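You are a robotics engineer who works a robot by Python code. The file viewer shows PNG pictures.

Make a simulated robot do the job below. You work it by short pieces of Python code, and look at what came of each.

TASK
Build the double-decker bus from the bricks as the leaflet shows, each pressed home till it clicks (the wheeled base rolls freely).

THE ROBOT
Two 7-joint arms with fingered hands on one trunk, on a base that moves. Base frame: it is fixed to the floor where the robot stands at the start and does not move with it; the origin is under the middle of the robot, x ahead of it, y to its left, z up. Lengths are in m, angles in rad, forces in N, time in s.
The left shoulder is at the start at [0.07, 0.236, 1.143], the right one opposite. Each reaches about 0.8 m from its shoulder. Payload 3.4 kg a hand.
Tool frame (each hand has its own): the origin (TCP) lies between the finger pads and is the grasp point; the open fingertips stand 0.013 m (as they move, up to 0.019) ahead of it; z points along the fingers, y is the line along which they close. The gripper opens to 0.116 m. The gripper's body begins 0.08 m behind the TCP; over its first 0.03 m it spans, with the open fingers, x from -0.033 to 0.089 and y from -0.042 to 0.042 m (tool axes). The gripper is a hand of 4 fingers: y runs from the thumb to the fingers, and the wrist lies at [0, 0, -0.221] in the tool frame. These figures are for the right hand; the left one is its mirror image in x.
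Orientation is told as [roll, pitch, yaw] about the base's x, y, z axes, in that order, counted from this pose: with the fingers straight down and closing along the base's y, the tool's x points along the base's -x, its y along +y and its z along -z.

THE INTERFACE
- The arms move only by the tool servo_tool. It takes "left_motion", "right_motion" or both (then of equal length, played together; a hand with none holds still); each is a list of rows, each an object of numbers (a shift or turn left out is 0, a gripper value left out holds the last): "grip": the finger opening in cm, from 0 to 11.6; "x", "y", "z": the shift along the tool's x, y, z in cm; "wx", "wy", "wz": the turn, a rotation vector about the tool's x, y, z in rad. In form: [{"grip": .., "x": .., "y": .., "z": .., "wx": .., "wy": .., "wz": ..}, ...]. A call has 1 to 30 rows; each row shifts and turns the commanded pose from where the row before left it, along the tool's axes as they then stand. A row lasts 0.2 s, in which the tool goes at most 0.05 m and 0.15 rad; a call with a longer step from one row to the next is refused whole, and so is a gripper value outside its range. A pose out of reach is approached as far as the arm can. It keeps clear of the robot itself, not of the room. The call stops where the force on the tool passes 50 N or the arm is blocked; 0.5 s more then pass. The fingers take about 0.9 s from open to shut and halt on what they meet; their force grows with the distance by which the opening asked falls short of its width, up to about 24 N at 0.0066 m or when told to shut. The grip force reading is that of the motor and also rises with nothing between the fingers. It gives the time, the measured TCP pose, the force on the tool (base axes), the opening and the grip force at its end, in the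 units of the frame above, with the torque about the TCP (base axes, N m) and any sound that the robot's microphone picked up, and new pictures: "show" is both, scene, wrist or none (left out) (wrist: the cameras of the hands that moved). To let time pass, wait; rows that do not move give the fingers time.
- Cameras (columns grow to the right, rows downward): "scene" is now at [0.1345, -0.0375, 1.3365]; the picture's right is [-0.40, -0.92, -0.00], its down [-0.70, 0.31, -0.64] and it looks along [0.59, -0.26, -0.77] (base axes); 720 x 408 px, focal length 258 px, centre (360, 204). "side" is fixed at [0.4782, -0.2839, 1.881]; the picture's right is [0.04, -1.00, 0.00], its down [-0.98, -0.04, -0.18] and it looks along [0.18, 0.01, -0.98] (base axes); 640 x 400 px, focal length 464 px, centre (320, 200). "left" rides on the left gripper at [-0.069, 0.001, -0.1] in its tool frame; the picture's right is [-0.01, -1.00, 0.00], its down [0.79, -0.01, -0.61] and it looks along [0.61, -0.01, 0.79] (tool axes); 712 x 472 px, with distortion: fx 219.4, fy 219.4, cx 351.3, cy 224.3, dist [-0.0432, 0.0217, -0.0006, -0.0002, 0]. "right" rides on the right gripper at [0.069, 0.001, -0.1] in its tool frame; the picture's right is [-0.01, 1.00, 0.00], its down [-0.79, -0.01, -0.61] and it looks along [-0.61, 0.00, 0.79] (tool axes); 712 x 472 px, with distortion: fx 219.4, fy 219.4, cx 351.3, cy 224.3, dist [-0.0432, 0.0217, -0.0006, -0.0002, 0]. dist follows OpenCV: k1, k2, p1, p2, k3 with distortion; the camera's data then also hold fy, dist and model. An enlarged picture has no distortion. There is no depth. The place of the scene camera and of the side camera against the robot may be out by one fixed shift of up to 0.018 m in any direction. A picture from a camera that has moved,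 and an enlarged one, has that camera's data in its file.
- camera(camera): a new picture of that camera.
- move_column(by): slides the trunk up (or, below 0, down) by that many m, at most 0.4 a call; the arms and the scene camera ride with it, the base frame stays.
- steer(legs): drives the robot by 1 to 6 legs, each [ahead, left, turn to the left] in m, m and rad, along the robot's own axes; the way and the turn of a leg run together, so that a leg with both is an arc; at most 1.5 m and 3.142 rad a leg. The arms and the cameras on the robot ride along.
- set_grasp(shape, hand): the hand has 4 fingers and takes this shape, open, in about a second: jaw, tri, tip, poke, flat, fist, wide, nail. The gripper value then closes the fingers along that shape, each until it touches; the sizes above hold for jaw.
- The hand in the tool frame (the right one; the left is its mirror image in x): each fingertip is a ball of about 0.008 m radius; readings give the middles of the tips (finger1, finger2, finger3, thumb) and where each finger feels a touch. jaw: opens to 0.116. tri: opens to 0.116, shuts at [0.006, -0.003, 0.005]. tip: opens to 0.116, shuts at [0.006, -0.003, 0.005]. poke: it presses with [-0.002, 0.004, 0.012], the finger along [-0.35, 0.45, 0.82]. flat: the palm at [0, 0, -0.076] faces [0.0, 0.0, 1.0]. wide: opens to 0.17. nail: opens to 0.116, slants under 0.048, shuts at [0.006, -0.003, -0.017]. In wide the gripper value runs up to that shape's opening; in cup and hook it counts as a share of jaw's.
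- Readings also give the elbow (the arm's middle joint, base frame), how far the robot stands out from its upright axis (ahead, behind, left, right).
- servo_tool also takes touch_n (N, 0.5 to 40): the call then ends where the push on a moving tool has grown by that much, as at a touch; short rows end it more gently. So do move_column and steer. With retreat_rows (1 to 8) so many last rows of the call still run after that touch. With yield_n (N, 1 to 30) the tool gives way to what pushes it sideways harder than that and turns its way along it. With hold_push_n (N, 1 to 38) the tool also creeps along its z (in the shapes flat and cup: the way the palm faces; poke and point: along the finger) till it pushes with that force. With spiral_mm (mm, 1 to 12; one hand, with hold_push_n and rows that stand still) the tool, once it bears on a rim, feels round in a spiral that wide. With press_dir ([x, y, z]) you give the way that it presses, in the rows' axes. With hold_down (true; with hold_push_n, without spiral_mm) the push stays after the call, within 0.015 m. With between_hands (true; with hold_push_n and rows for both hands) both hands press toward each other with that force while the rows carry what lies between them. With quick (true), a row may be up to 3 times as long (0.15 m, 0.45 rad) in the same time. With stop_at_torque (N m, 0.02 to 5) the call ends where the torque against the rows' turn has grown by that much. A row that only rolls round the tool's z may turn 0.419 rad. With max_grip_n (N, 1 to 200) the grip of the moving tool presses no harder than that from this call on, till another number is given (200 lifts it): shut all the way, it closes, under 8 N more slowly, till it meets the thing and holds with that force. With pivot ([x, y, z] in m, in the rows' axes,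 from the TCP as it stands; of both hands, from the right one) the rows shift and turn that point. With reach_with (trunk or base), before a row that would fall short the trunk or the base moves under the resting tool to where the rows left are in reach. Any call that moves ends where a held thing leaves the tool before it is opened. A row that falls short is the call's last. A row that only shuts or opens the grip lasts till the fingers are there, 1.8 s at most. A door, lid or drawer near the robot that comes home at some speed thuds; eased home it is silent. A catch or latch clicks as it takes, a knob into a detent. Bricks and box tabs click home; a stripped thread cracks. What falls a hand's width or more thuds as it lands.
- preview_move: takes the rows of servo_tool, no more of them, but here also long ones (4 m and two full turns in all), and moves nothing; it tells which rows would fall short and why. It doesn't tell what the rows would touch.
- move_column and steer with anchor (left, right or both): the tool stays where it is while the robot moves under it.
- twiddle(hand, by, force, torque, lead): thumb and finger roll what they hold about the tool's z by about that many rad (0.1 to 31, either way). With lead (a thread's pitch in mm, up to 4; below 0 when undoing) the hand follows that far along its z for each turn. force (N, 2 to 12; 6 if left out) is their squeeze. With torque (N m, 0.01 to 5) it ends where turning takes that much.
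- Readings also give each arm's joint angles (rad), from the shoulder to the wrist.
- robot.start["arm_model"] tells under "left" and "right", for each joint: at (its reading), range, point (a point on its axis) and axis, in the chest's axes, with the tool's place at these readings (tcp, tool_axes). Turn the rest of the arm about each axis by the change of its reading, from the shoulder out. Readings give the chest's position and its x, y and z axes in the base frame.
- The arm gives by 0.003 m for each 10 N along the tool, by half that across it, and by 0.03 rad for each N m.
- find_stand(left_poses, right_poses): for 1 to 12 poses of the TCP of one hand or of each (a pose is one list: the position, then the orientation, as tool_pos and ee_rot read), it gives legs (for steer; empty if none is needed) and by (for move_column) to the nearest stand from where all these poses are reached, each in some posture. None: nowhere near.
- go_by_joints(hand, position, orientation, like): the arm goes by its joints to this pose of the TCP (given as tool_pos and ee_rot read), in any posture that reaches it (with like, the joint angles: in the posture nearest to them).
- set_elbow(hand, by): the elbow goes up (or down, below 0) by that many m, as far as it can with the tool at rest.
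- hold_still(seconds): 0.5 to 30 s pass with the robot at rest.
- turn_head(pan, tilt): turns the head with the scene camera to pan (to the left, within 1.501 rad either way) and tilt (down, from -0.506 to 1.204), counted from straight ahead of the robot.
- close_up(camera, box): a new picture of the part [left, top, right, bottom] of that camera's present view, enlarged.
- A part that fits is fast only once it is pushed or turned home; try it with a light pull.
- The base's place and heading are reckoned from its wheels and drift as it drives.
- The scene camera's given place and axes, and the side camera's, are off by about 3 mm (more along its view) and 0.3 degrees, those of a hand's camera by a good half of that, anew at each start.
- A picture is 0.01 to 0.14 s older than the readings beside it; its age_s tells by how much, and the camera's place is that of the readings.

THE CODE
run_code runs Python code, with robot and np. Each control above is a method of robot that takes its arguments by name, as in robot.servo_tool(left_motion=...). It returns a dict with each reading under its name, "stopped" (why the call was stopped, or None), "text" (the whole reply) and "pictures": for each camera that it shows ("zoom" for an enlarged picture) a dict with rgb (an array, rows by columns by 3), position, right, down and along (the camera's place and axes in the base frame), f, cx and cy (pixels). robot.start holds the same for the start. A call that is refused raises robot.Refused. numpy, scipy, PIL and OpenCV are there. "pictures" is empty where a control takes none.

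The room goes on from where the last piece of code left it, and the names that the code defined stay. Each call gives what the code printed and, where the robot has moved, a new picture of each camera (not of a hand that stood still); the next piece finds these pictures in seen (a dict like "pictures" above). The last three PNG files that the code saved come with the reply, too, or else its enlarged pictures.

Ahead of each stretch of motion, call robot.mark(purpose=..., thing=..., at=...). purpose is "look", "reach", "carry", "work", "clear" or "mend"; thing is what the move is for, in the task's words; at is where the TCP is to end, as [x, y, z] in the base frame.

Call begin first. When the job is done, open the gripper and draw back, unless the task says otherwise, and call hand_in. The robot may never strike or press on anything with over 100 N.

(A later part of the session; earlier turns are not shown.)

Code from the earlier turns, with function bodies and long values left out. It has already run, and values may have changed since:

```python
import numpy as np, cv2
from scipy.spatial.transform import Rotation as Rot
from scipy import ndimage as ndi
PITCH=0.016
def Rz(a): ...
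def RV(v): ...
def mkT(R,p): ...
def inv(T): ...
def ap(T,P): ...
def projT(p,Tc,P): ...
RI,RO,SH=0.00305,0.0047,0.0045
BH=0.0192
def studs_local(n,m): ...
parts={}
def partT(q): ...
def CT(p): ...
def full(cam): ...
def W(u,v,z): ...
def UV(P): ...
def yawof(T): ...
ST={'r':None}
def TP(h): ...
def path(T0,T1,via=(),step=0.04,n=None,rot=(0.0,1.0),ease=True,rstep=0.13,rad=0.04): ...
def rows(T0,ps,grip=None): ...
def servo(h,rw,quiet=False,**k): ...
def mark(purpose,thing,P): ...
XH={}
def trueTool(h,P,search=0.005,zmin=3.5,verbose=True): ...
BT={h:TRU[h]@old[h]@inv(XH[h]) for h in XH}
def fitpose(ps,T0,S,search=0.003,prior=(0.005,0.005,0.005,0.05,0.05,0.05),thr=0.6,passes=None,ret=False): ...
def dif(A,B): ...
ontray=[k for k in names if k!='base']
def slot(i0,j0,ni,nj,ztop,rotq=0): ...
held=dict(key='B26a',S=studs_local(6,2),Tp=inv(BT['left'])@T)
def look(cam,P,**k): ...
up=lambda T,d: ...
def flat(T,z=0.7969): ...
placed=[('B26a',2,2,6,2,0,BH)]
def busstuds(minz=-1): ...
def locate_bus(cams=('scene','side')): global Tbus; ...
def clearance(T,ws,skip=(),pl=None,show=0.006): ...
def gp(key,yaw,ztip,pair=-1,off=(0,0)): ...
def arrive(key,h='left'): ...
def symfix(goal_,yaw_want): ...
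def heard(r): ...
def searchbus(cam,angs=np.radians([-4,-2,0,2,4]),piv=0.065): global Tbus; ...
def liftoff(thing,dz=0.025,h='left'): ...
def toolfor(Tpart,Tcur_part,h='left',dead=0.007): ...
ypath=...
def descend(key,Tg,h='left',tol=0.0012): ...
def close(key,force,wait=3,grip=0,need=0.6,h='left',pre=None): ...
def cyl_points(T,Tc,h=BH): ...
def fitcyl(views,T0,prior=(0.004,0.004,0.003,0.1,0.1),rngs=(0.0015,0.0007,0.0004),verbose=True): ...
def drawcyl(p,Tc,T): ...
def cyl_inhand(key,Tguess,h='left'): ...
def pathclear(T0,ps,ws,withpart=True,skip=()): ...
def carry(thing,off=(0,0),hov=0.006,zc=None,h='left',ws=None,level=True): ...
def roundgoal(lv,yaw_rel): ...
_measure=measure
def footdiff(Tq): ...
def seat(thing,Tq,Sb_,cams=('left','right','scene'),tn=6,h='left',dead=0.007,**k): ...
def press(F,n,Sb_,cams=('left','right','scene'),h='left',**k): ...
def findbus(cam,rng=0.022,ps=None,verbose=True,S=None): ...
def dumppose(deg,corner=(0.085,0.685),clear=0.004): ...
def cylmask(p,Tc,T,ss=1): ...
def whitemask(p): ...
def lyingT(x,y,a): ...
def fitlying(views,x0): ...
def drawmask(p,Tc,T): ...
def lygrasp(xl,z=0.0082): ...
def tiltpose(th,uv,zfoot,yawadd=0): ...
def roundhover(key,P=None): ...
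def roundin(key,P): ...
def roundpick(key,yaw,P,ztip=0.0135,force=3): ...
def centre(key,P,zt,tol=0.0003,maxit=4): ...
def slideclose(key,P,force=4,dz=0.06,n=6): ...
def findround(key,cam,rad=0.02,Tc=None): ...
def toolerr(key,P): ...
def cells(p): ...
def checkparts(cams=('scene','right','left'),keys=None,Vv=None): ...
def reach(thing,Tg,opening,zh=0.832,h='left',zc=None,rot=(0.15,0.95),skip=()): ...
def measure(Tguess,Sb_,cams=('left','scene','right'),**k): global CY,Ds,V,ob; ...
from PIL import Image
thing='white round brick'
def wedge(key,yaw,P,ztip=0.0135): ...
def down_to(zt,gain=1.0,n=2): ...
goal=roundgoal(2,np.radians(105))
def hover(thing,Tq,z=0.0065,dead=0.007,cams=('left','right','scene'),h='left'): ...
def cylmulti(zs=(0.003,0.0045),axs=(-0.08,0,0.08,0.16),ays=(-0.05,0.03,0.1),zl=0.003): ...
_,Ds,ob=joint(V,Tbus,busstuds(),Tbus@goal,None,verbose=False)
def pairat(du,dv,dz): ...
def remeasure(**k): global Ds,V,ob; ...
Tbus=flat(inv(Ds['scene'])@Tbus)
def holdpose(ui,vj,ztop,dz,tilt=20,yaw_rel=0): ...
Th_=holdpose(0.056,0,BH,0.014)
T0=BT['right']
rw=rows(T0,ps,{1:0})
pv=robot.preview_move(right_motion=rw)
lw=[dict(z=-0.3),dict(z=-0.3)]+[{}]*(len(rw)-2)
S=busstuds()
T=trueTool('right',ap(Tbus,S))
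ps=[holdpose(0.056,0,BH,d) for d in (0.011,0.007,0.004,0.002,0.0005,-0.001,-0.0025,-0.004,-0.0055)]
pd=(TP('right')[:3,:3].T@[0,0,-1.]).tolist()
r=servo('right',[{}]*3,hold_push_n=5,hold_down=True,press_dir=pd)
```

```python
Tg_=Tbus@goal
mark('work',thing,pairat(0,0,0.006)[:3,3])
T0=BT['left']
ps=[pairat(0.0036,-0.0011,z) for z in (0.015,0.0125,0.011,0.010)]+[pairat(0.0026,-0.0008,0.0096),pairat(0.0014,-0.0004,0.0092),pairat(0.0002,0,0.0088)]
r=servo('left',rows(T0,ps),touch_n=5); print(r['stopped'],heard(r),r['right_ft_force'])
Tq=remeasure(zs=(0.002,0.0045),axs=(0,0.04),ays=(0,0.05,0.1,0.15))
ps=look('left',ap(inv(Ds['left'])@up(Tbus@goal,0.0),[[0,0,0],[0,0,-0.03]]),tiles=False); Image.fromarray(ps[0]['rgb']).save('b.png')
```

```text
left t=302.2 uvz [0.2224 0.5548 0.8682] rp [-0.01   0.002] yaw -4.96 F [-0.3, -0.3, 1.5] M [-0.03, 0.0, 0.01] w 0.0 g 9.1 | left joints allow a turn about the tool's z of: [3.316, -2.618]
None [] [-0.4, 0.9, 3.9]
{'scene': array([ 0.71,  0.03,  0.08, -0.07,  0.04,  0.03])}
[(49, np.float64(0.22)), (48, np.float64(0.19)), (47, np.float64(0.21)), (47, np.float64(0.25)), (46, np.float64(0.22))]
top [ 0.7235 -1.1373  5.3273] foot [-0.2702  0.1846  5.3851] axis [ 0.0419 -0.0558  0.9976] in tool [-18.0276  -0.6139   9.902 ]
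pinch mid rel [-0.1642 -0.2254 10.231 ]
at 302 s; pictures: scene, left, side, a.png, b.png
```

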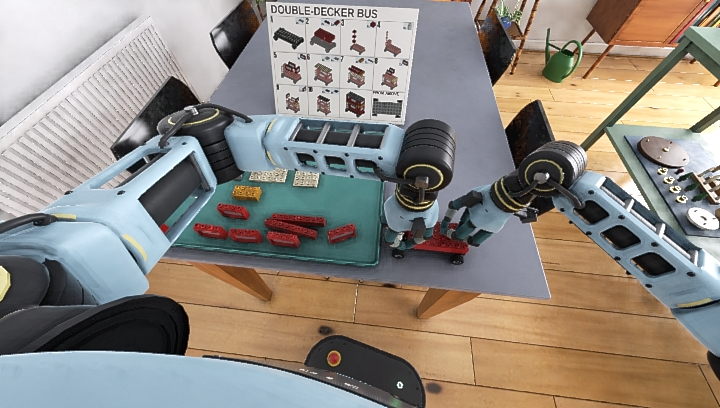

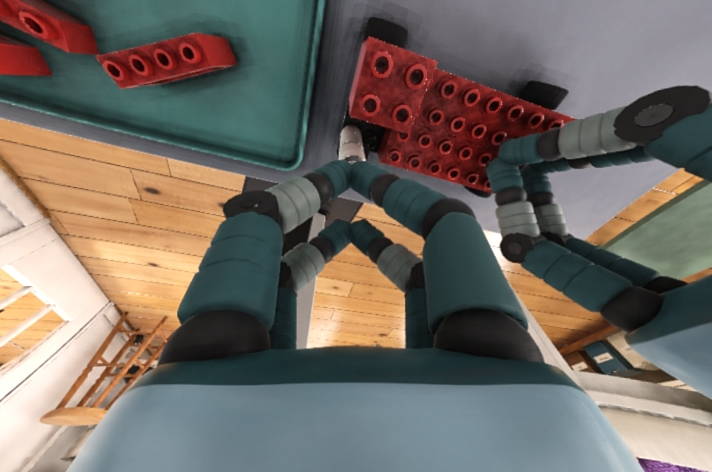

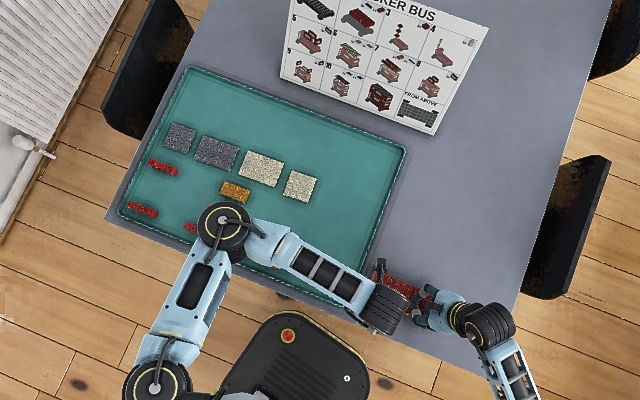

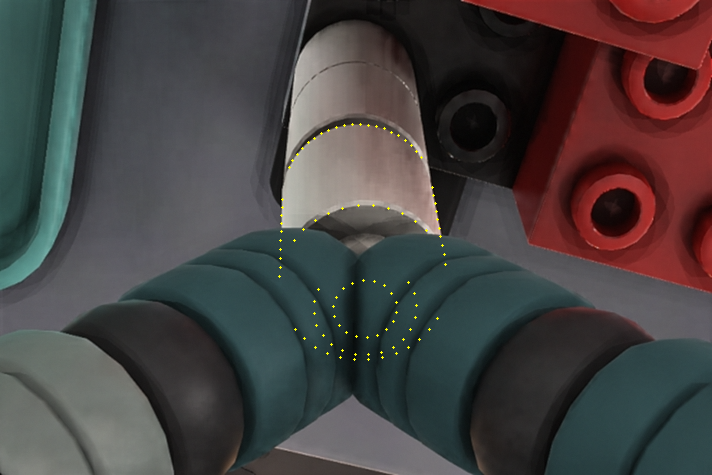

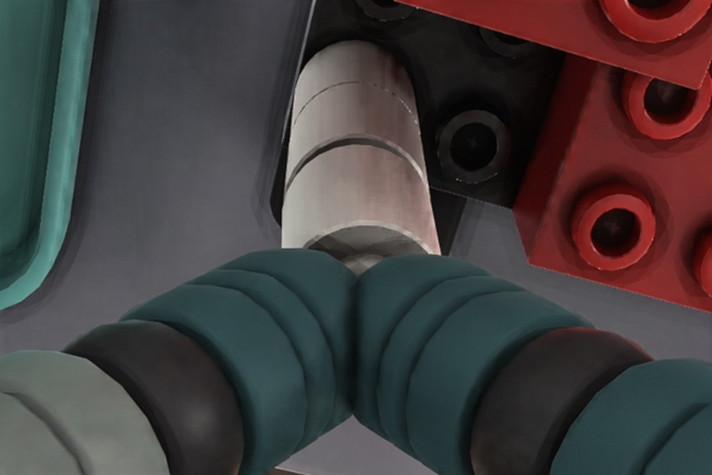

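```python
T0=BT['left']
ps=[mkT(np.eye(3),Tbus[:3,:3]@[-0.0007*min(1,k/2),0.0007*min(1,k/2),-0.001*k])@T0 for k in range(1,8)]
r=servo('left',rows(T0,ps),touch_n=6); print(r['stopped'],heard(r),r['right_ft_force'])
Tq=remeasure(zs=(0.0005,0.002,0.004),axs=(0,0.04),ays=(-0.04,0,0.05),zl=0.001)
ps=look('left',ap(inv(Ds['left'])@up(Tbus@goal,0.0),[[0,0,0],[0,0,-0.03]]),tiles=False); Image.fromarray(ps[0]['rgb']).save('b.png')
```

```text
left t=304.4 uvz [0.2227 0.5577 0.8654] rp [-0.01   0.002] yaw -4.96 F [-0.4, -1.7, 2.7] M [-0.01, -0.03, -0.02] w 0.0 g 12.2 | left joints allow a turn about the tool's z of: [3.316, -2.618] ; heard: click ; stopped in row 7 (left hand): the force on the tool changed by as much as was asked; the commanded pose now lies on the row's line, as far along as the tool got
stopped in row 7 (left hand): the force on the tool changed by as much as was asked; the commanded pose now lies on the row's line, as far along as the tool got ['heard: click'] [0.7, 0.5, 6.4]
{'scene': array([ 0.42, -0.02,  0.24, -0.08,  0.04, -0.  ])}
[(48, np.float64(0.42)), (48, np.float64(0.47)), (48, np.float64(0.47)), (48, np.float64(0.49)), (48, np.float64(0.52))]
top [-0.514   0.3382  3.0821] foot [-0.5452  0.6426  3.0841] axis [ 0.0013 -0.0128  0.9999] in tool [-17.9667  -0.448    9.2131]
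pinch mid rel [-1.2627  1.3604  7.2947]
at 304 s; pictures: scene, left, side, a.png, b.png
```

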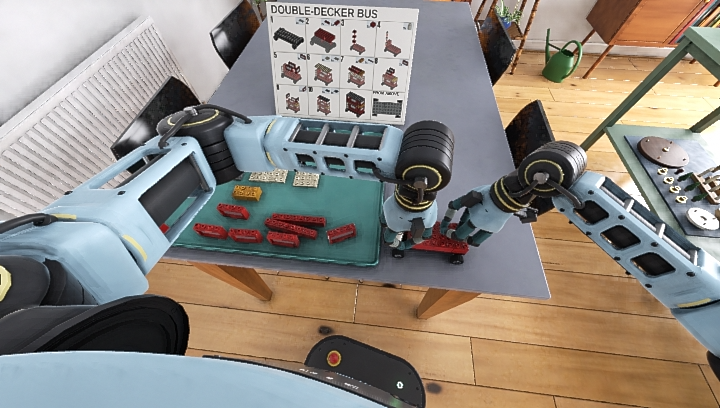

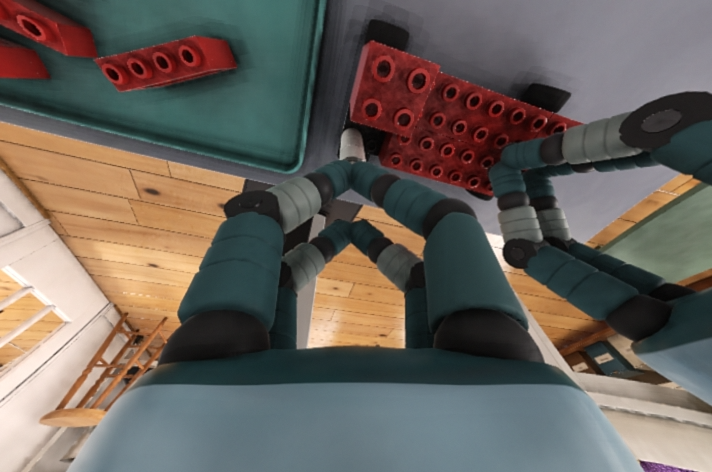

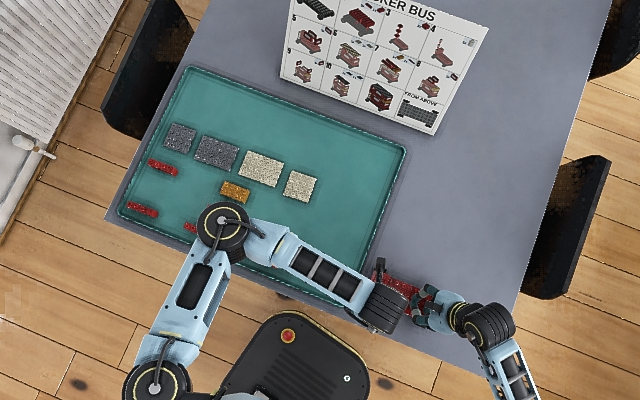

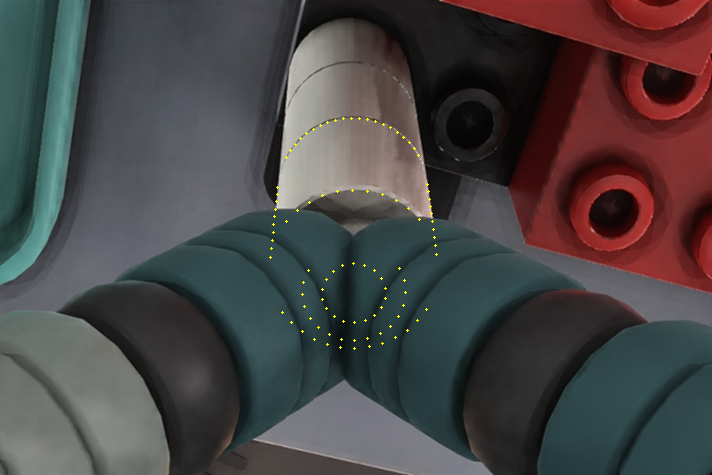

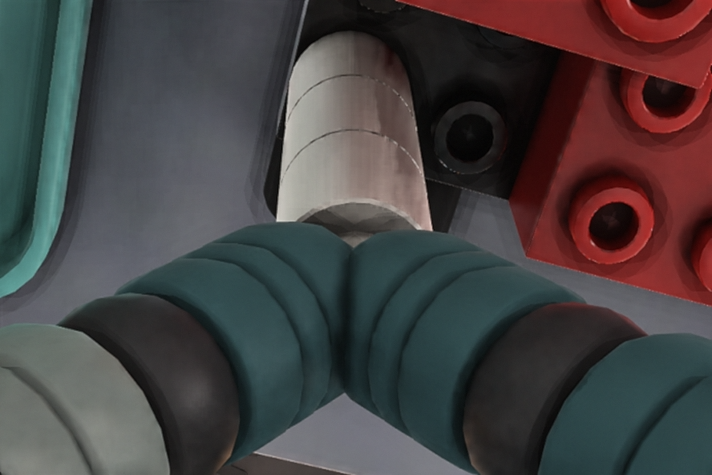

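```python
placed.append(('O3',0,0,1,1,2*BH,3*BH)); ontray.remove('O3')
ims=[]
for k in ('W6','W7'):
    q=parts[k]; T=partT(q); P=ap(T,[[a*0.03,b*0.008,c] for a in (-1,1) for b in (-1,1) for c in (0,-0.043)])
    ims.append(look('scene',P,tiles=False)[0]['rgb'])
Image.fromarray(np.vstack(ims)).save('a.png')
q=parts['W7']; T=partT(q); P=ap(T,[[a*0.03,b*0.008,c] for a in (-1,1) for b in (-1,1) for c in (0,-0.043)])
Image.fromarray(look('left',P,tiles=False)[0]['rgb']).save('b.png')
p=robot.close_up(camera='scene',box=[268,10,424,126])['pictures']['zoom']; Image.fromarray(p['rgb']).save('c.png')
```

```text
at 304 s; pictures: a.png, b.png, c.png
```

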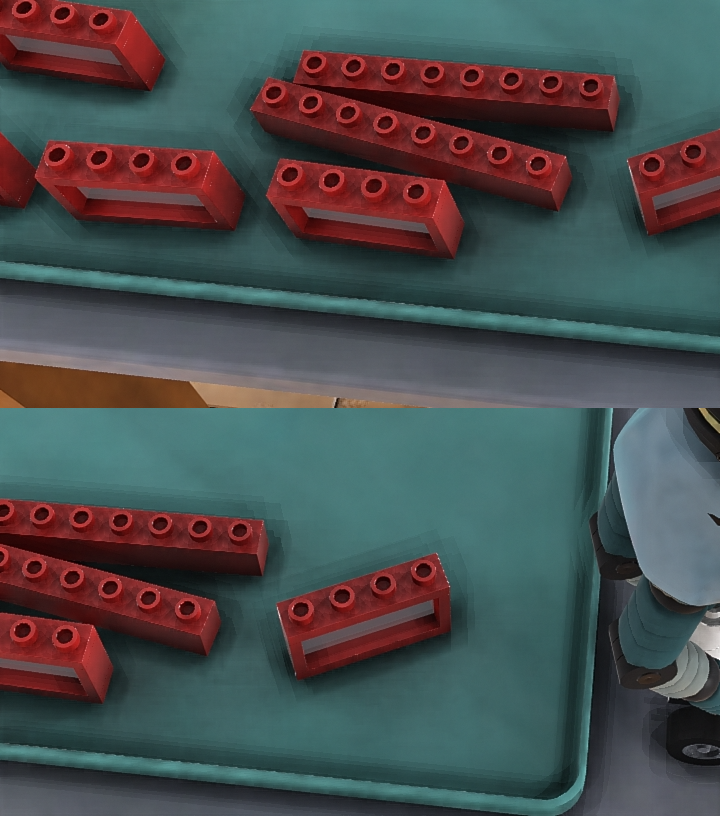

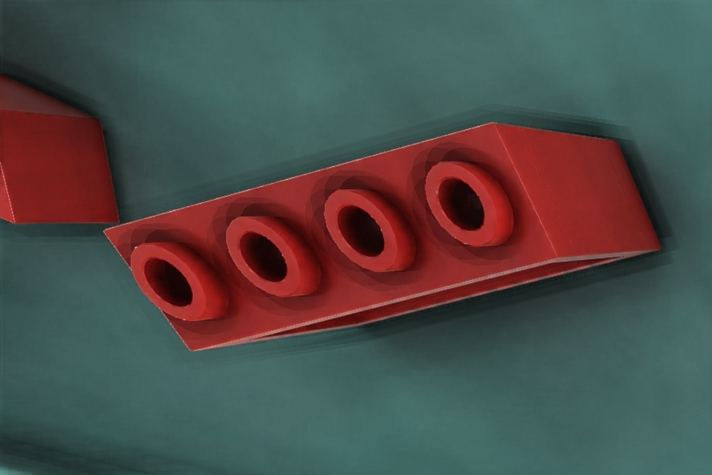

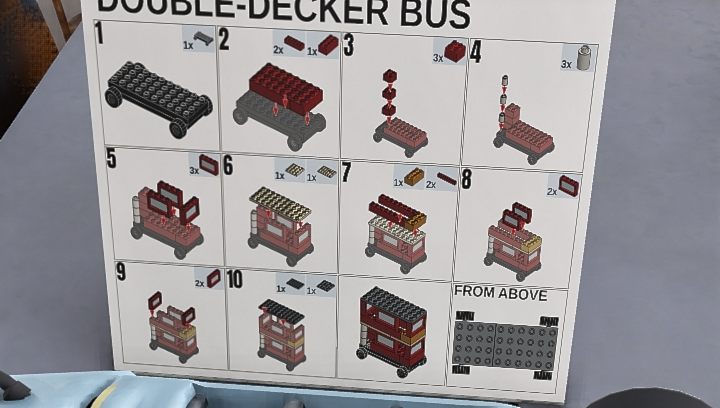

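```python
def boxedges(q,gap=0.0002):
    hx,hy=q['n']*PITCH/2-gap,q['m']*PITCH/2-gap; zt,zb=-SH,-SH-q['h']; E=[]
    for a in (-1,1):
        for b in (-1,1): E.append(([a*hx,b*hy,zt],[a*hx,b*hy,zb],[a,0,0],[0,b,0],'v'))
    for z,s,t in ((zt,1,'t'),(zb,-1,'b')):
        for a in (-1,1): E.append(([a*hx,-hy,z],[a*hx,hy,z],[a,0,0],[0,0,s],t))
        for b in (-1,1): E.append(([-hx,b*hy,z],[hx,b*hy,z],[0,b,0],[0,0,s],t))
    return E
def edgepts(q,T,Tc,kinds='vtb',step=0.0015):
    c=ap(inv(T),Tc[:3,3]); P=[];D=[];K=[]
    for e,(a,b,n1,n2,t) in enumerate(boxedges(q)):
        a,b=np.array(a),np.array(b); m=(a+b)/2
        if t not in kinds or ((c-m)@n1<=0 and (c-m)@n2<=0): continue
        L=np.linalg.norm(b-a); f=np.linspace(0.06,0.94,max(4,int(L/step)))
        P+=[a+(b-a)*x for x in f]; D+=[(b-a)/L]*len(f); K+=[e]*len(f)
    return np.array(P),np.array(D),np.array(K)
def redness(c): return (c[...,0]>1.7*c[...,1]+6)&(c[...,0]>1.7*c[...,2]+6)
def edgescore(p,Tc,q,T,P,D):
    if 'f32' not in p: p['f32']=cv2.GaussianBlur(p['rgb'].astype(np.float32),(0,0),0.8)
    uv=projT(p,Tc,ap(T,P)); t=projT(p,Tc,ap(T,P+D*0.0005))-uv; t/=np.linalg.norm(t,axis=1)[:,None]+1e-9; n=np.c_[-t[:,1],t[:,0]]
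    def S(x): return cv2.remap(p['f32'],x[:,0].astype(np.float32)[None],x[:,1].astype(np.float32)[None],cv2.INTER_LINEAR,borderValue=(-1,-1,-1))[0]
    a,b=S(uv+1.2*n),S(uv-1.2*n); a3,b3=S(uv+3.5*n),S(uv-3.5*n)
    g=np.linalg.norm(np.log(np.maximum(a,0)+12)-np.log(np.maximum(b,0)+12),axis=1)
    ok=(a.min(1)>=0)&(b.min(1)>=0)&(redness(a3)|redness(b3))
    return np.where(ok,np.minimum(g,0.5),0),uv
def rollfit(key,T,views,rng=0.09,save='a.png',kinds='vb'):
    q=parts[key]; A=np.arange(-rng,rng+1e-9,0.002); tot=np.zeros(len(A)); per=[]
    for p,Tc in views:
        P,D,K=edgepts(q,T,Tc,kinds)
        s=np.array([edgescore(p,Tc,q,T@mkT(RV([a,0,0]),[0,0,0]),P,D)[0].sum() for a in A]); s=ndi.gaussian_filter1d(s,1); s=s-np.median(s); tot+=s; per.append((round(np.degrees(A[s.argmax()]),2),round(s.max(),1)))
    a=A[tot.argmax()]; T2=T@mkT(RV([a,0,0]),[0,0,0]); print('roll',round(np.degrees(a),2),per)
    ims=[]
    for p,Tc in views:
        P,D,K=edgepts(q,T2,Tc); im=p['rgb'].copy()
        for u,v in projT(p,Tc,ap(T2,P))[::2]:
            if 0<=u<im.shape[1]-1 and 0<=v<im.shape[0]-1: im[int(round(v)),int(round(u))]=(255,255,0); im[int(round(v))+0,min(im.shape[1]-1,int(round(u))+1)]=(255,255,0) if False else im[int(round(v)),min(im.shape[1]-1,int(round(u))+1)]
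        ims.append(cv2.copyMakeBorder(im,0,0,0,720-im.shape[1],cv2.BORDER_CONSTANT))
    if save: Image.fromarray(np.vstack(ims)).save(save)
    return T2
def corners(key,T):
    q=parts[key]; return ap(T,[[a*q['n']*0.008,b*q['m']*0.008,c] for a in (-1,1) for b in (-1,1) for c in (0,-SH-q['h'])])
for cam,key in (('left','W7'),('scene','W7'),('scene','W6')):
    T=partT(parts[key]); p=look(cam,corners(key,T),tiles=False)[0]
    T1,n,e=fitpose([p],T,studs_local(4,1),0.005,prior=(.005,.005,.0005,.001,.001,.05)); print(n,e,dif(T,T1))
    rollfit(key,T1,[(p,CT(p))],save=cam+key+'.png')
```

```text
4 0.07454254892985546 [ 0.68  1.35 -1.13 -0.   -0.01 -0.09]
roll 0.23 [(np.float64(0.23), np.float32(42.4))]
4 0.020888438710159107 [-0.02  0.09  0.01  0.   -0.    0.01]
roll 0.0 [(np.float64(0.0), np.float32(13.8))]
4 0.014839125342206216 [-0.05  0.03  0.    0.    0.   -0.02]
roll 0.23 [(np.float64(0.23), np.float32(25.0))]
at 304 s; pictures: leftW7.png, sceneW7.png, sceneW6.png
```

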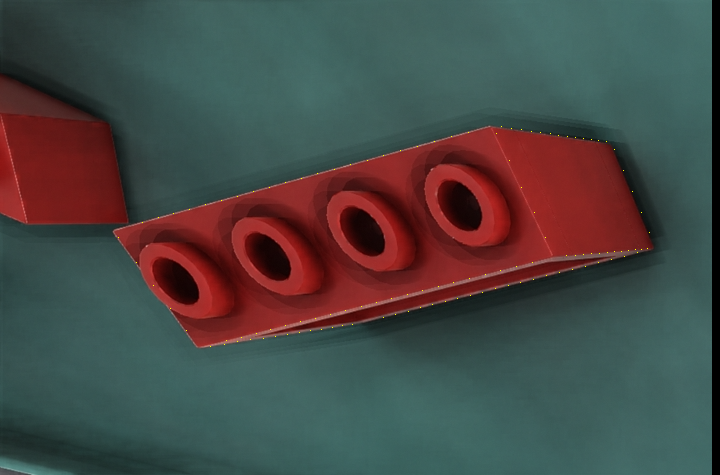

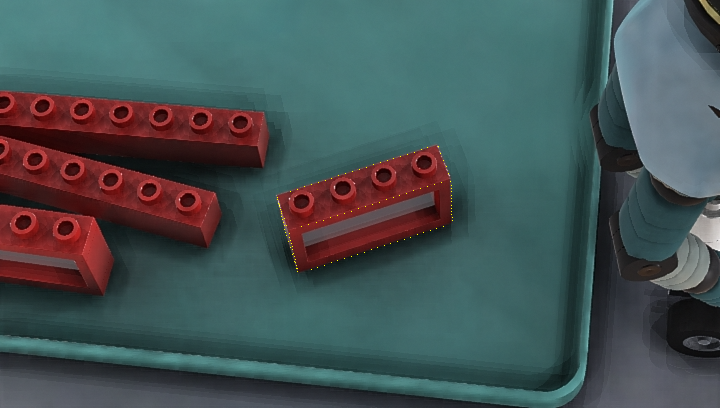

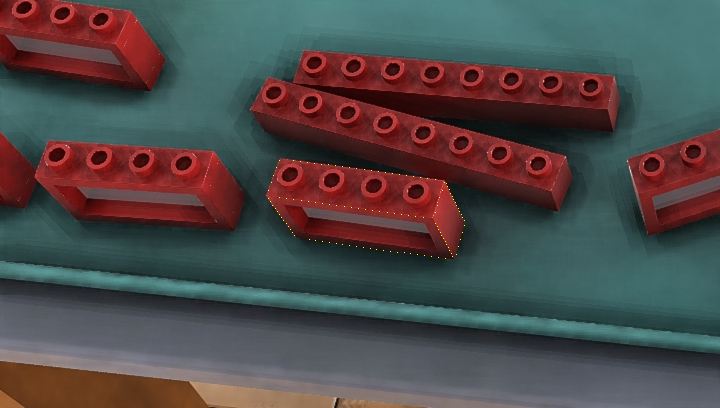

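```python
def both(lw,rw,**k):
    n=max(len(lw),len(rw)); lw=list(lw)+[{}]*(n-len(lw)); rw=list(rw)+[{}]*(n-len(rw))
    r=robot.servo_tool(left_motion=lw,right_motion=rw,**k); ST['r']=r
    print('t',r.get('time'),r['stopped'],'L',r['left_ft_force'],r['left_gripper_width'],'R',r['right_ft_force'],r['right_gripper_width'],heard(r)); return r
def pyaw(key,want):
    a=parts[key]['a']; k=np.round((want-a)/np.pi); return a+k*np.pi
def reachrows(Tg,opening,zh=0.832,h='left',zc=None,rot=(0.15,0.95),gi=None):
    T1=Tg.copy(); T1[2,3]=zh; p0=BT[h][:3,3]
    top=max([0]+[p[6] for p in placed])+Tbus[2,3]
    zc=zc or max(0.87,p0[2]+0.035,top+0.04)
    ps=ypath(BT[h],T1,[[p0[0],p0[1],zc],[T1[0,3],T1[1,3],max(zh+0.03,0.865)]],step=0.045,rot=rot,rad=0.025)
    gi=gi or max(4,len(ps)//3); w0=max(0,ST['r'][h+'_gripper_width'])
    c=[pathclear(ps[0],ps[1:gi+3],(w0,w0),withpart=False),pathclear(ps[gi-1],ps[gi:],(opening/100,)*2,withpart=False)]; print('path',len(ps),[(round(x[0]*1000,1),)+x[1:] for x in c])
    return rows(BT[h],ps,{gi:opening}),T1,min(x[0] for x in c)
key='W6'; thing='red window'
Tg=gp(key,pyaw(key,np.radians(70)),0.0354,pair=0)
print(clearance(Tg,[(0.032,0.032),(0.004,0.004)],skip=[key]))
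lw,T1,c=reachrows(Tg,3.0)
BT['right']=holdpose(0.056,0,BH,-0.003)
Tpark=BT['right'].copy(); Tpark[:3,3]=W(0.49,0.597,0.92)
ps=path(BT['right'],Tpark,[up(BT['right'],0.04)[:3,3]],step=0.04,rad=0.02)
rw=[{}]*3+rows(BT['right'],ps,{4:8.0}); print(len(lw),len(rw))
assert c>0.001
mark('reach',thing,Tg[:3,3])
r=both(lw,rw,max_grip_n=200); BT['left']=T1; BT['right']=Tpark
print(arrive(key))
Vv=checkparts(('scene','right'),keys=['B26a','B26b','B24','Q3'])
```

```text
{'f3-Lb': 5.2}
path 13 [(np.float64(17.7), '@O3', 0, 6), (np.float64(18.5), 'W6', 8, 9)]
13 10
t 308.3 None L [0.1, -0.3, 0.1] 0.03 R [-0.2, -0.2, -0.6] 0.0809 []
left pnp [-0.001  -0.0016 -0.0003 -0.0005 -0.0006  0.    ] 16 0.157
arrive [ 2.34 -0.28  1.43 -0.25  0.05 -0.33]
refit W6 4 0.07 [-0.11  0.01  0.19  0.   -0.01  0.01]
bus scene 37 0.12 peak 25.3/20.9 [0.2915 0.5974 0.796 ] [ 0.63  0.34 -0.87 -0.16 -0.19  0.07]
bus side 37 0.19 peak 22.2/18.3 [0.2917 0.597  0.795 ] [ 0.8  -0.12 -1.86  0.02 -0.21  0.15]
True
B26a [-0.05 -0.18 -0.12  0.24 -0.09  0.03]
B26b [ 0.    0.29  0.08 -0.51 -0.   -0.02]
B24 [ 0.04 -0.12 -0.02  0.2   0.   -0.02]
Q3 [ 0.08 -0.13  0.13  0.09 -0.07  0.12]
at 308 s; pictures: scene, right, left, side, 1613_zoom.png, 1615_zoom.png, 1617_zoom.png
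```

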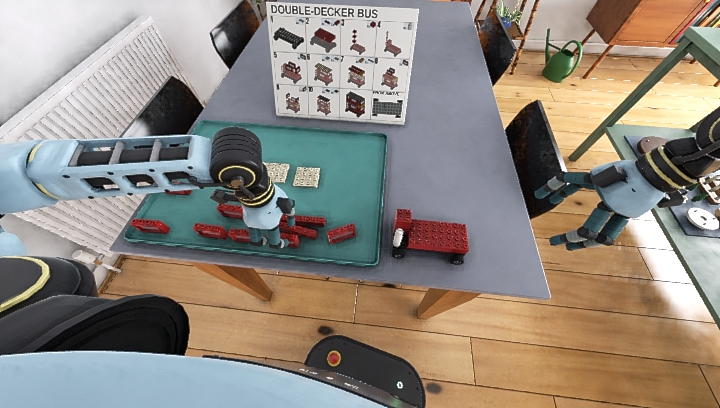

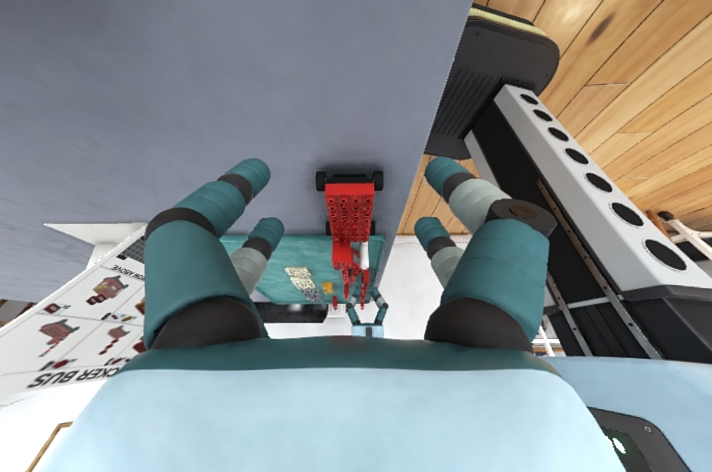

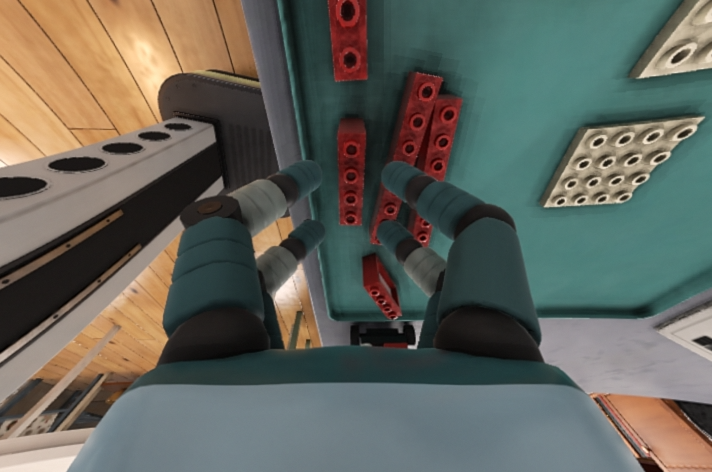

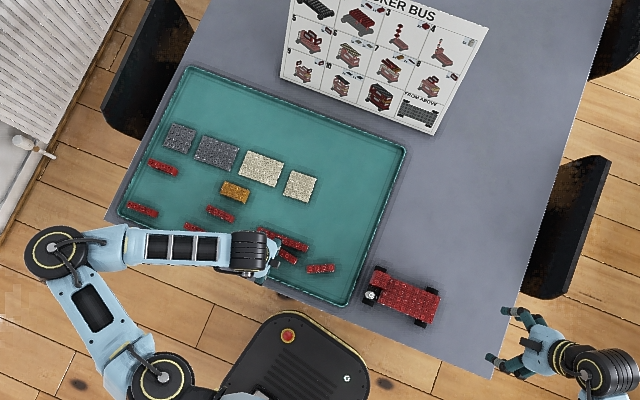

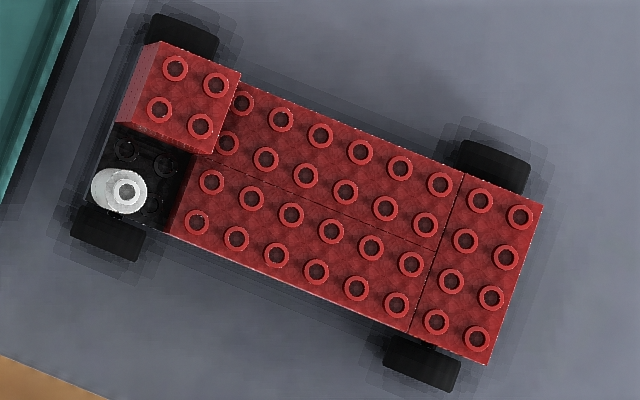

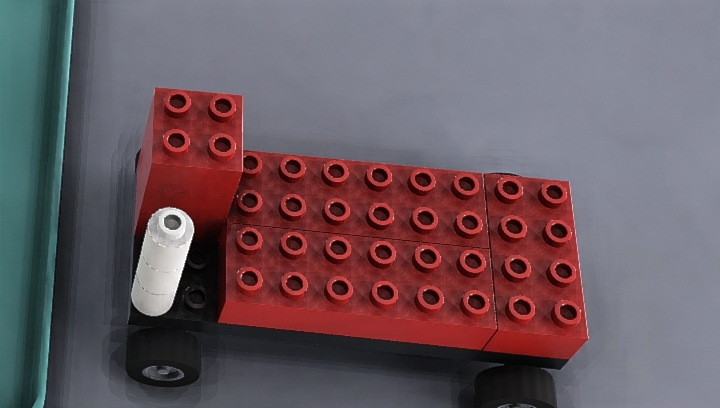

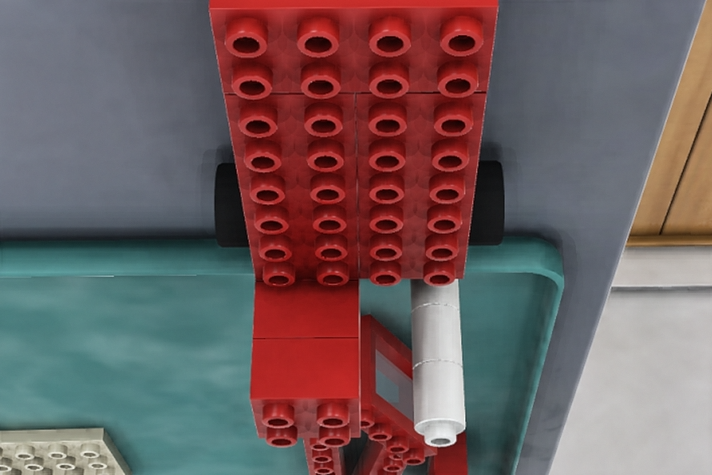

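```python
Tg=gp(key,pyaw(key,np.radians(70)),0.0356,pair=0)
d=descend(key,Tg)
pre=Tg if np.abs(d[:3]).max()>0.8 else None
r=close(key,24,wait=3,grip=0.2,pre=pre)
def inroll(key,h='left'):
    T=BT[h]@held['Tp']; p0=full(h); p0['T']=BT[h]@XH[h]
    p=look(h,corners(key,T),p0=p0,tiles=False)[0]; p['T']=p0['T']
    T2=rollfit(key,T,[(p,p0['T'])]); held['Tp']=inv(BT[h])@T2
    print('in tool',held['Tp'][:3,3]*1000,'axis',held['Tp'][:3,2])
inroll(key)
```

```text
left t=309.2 uvz [-0.0372  0.5566  0.8049] rp [0.004 0.001] yaw 68.27 F [0.4, 0.3, -0.6] M [-0.05, 0.02, 0.0] w 0.03 g 0.0 | left joints allow a turn about the tool's z of: [4.189, -1.745]
down [-0.12  0.32  0.64 -0.35  0.15  0.19]
left t=310.8 uvz [-0.0374  0.5566  0.8049] rp [0.004 0.001] yaw 68.27 F [-0.4, 0.3, 0.1] M [-0.02, 0.03, 0.0] w 0.0112 g 24.0 | left_touch: [[-0.0195, 0.0089, 0.0043], [0.0187, 0.0083, 0.0034], [0.0194, -0.0084, 0.004], [-0.0183, -0.0053, 0.0039]] ; left joints allow a turn about the tool's z of: [4.189, -1.745]
[[-0.0192, 0.0137, 0.0047], [0.019, 0.0134, 0.0033], [0.0189, -0.0116, 0.0037], [-0.0181, -0.0108, 0.0036]]
inhand 4 0.01 [ 0.11 -1.3   1.1  -0.    0.29  1.86]
in tool [ 0.0002  0.001  -0.0041]
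roll 1.6 [(np.float64(1.6), np.float32(20.0))]
in tool [ 0.2391  1.0026 -4.058 ] axis [ 0.0087  0.034  -0.9994]
at 311 s; pictures: scene, left, side, a.png
```

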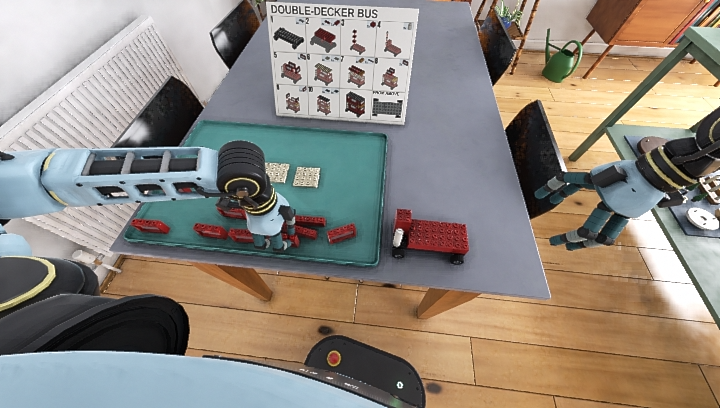

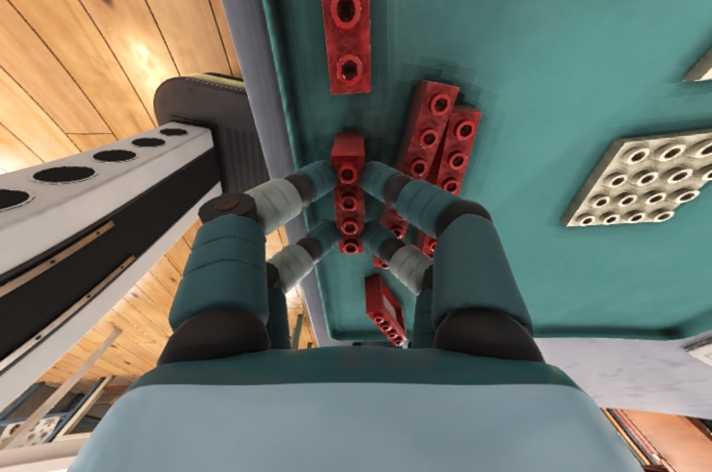

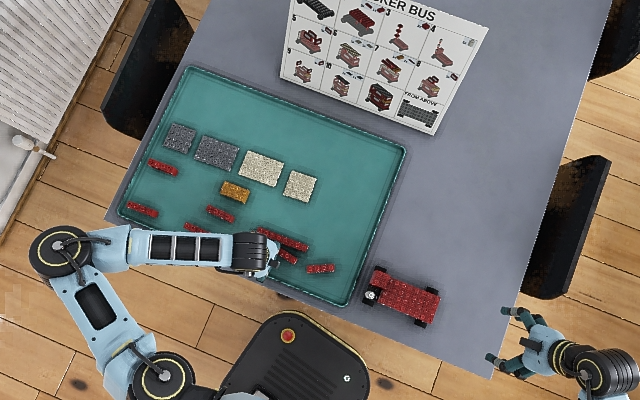

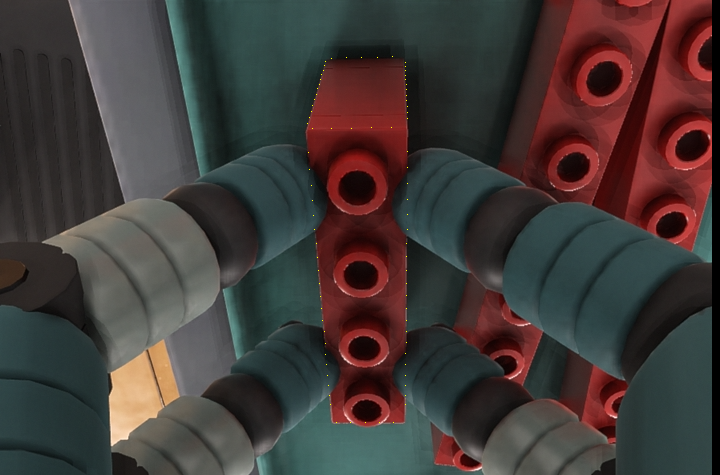

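```python
_measure2=measure
def measure(Tguess,Sb_,cams=('left','scene','right'),**k):
    q=parts[held['key']]
    if not (q['m']==1 and q['n']>1): return _measure2(Tguess,Sb_,cams=cams,**k)
    h=held.get('h','left')
    Tq=_measure(Tguess,Sb_,cams=cams,**k)
    a=Rot.from_matrix(Tq[:3,:3].T@Tguess[:3,:3]).as_rotvec()[0]; Tq=Tq@mkT(RV([a,0,0]),[0,0,0])
    views=[]
    for c in cams:
        p=look(c,ap(inv(Ds[c]),corners(held['key'],Tq)),tiles=False)[0]; views.append((p,Ds[c]@CT(p)))
    Tq=rollfit(held['key'],Tq,views)
    B=mkT(np.eye(3),[0,0,-SH-q['h']]); Tg_=Tbus@goal
    print('FOOT (bus axes)',((Tq@B)[:3,3]-(Tg_@B)[:3,3])@Tbus[:3,:3]*1000,'rot',np.degrees(Rot.from_matrix(Tq[:3,:3]@Tg_[:3,:3].T).as_rotvec()@Tbus[:3,:3]))
    return Tq
goal=symfix(slot(3,3,4,1,3*BH),np.radians(70))
Th=Tbus@goal@inv(held['Tp']); print(np.degrees(yawof(Th)),clearance(Th,[(0.01,0.01),(0.028,0.028)],skip=[key]))
Tp_=carry(thing,(0,0),hov=0.005,level=False)
Tq=measure(Tp_,busstuds())
```

```text
68.0504474558643 {}
tilt [-1.95  0.5   0.01]
path clearance (np.float64(0.005990826320300029), '@B26a', 11, 12)
left t=314.6 uvz [0.2917 0.6241 0.8601] rp [0.024 0.013] yaw 68.21 F [0.6, 0.2, -0.4] M [0.0, -0.02, 0.02] w 0.0112 g 24.4 | left_touch: [[-0.0189, 0.0093, 0.0045], [0.0177, 0.0083, 0.0029], [0.0191, -0.0082, 0.0037], [-0.0176, -0.0056, 0.004]] ; left joints allow a turn about the tool's z of: [4.363, -1.571]
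 left/b n=21 e=0.47 left/p n=4 e=0.17 scene/b n=33 e=0.43 scene/p n=2 e=0.24 right/b n=29 e=0.44 right/p n=4 e=0.13  sd [0.07 0.05 0.08 2.85 0.13 0.09]
rel(bus axes) [ 1.59 -0.16 10.45 -0.   -0.44  0.09]
roll 0.0 [(np.float64(-0.11), np.float32(16.5)), (np.float64(0.57), np.float32(11.4)), (np.float64(-0.11), np.float32(30.9))]
FOOT (bus axes) [ 1.9249 -0.1584 10.4503] rot [-0.    -0.441  0.09 ]
at 315 s; pictures: scene, left, side, a.png
```

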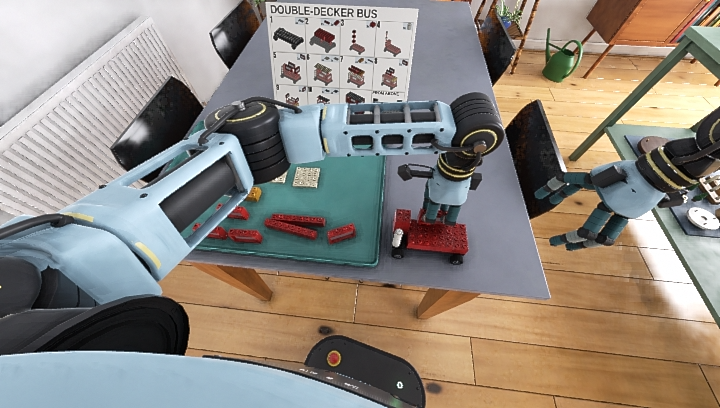

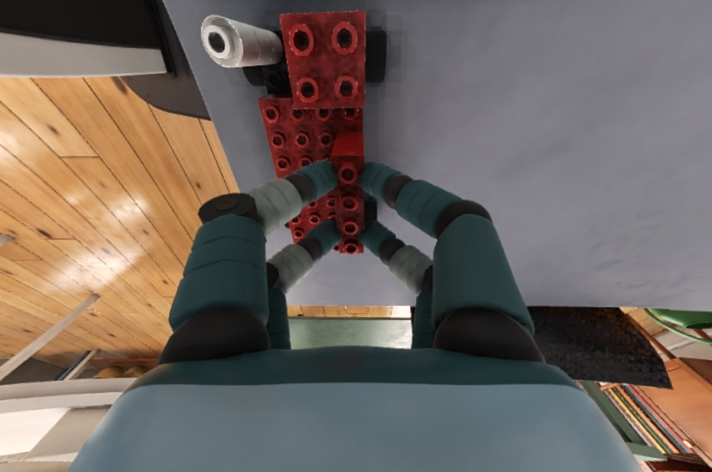

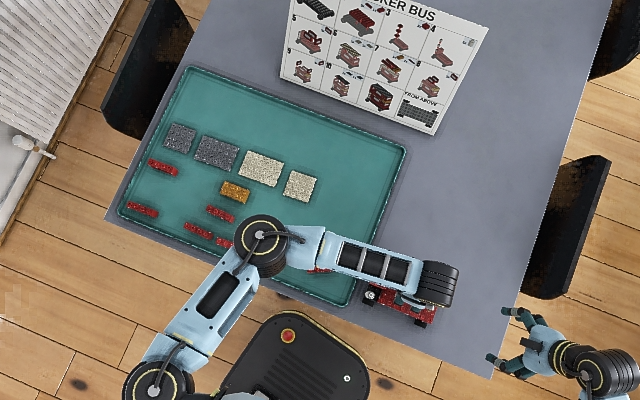

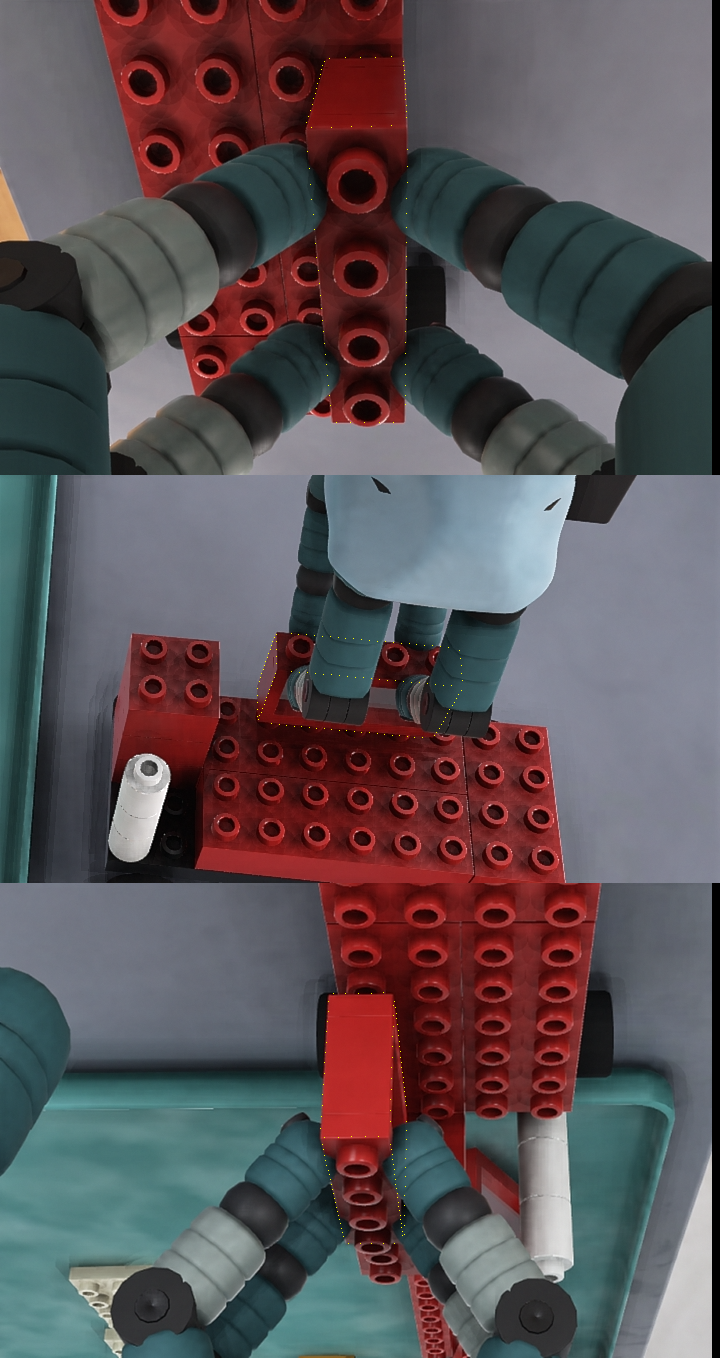

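```python
S=busstuds()
Tq,d,r=seat(thing,Tq,S,tn=3); print(d)
```

```text
touch [-1.2, -0.1, -0.2] [-0.01, 0.0, 0.01] []
 left/b n=18 e=0.38 left/p n=4 e=0.13 right/b n=28 e=0.40 right/p n=4 e=0.19 scene/b n=33 e=0.42 scene/p n=2 e=0.18  sd [0.07 0.05 0.07 2.85 0.13 0.1 ]
rel(bus axes) [-0.43  0.03  4.14  0.   -0.46 -0.16]
roll -0.23 [(np.float64(-0.69), np.float32(16.4)), (np.float64(-0.69), np.float32(30.2)), (np.float64(0.23), np.float32(8.9))]
FOOT (bus axes) [-0.0803 -0.1395  4.1445] rot [-0.2292 -0.4618 -0.1636]
[-0.08 -0.14  4.14 -0.23 -0.46 -0.16]
at 316 s; pictures: scene, left, side, a.png
```

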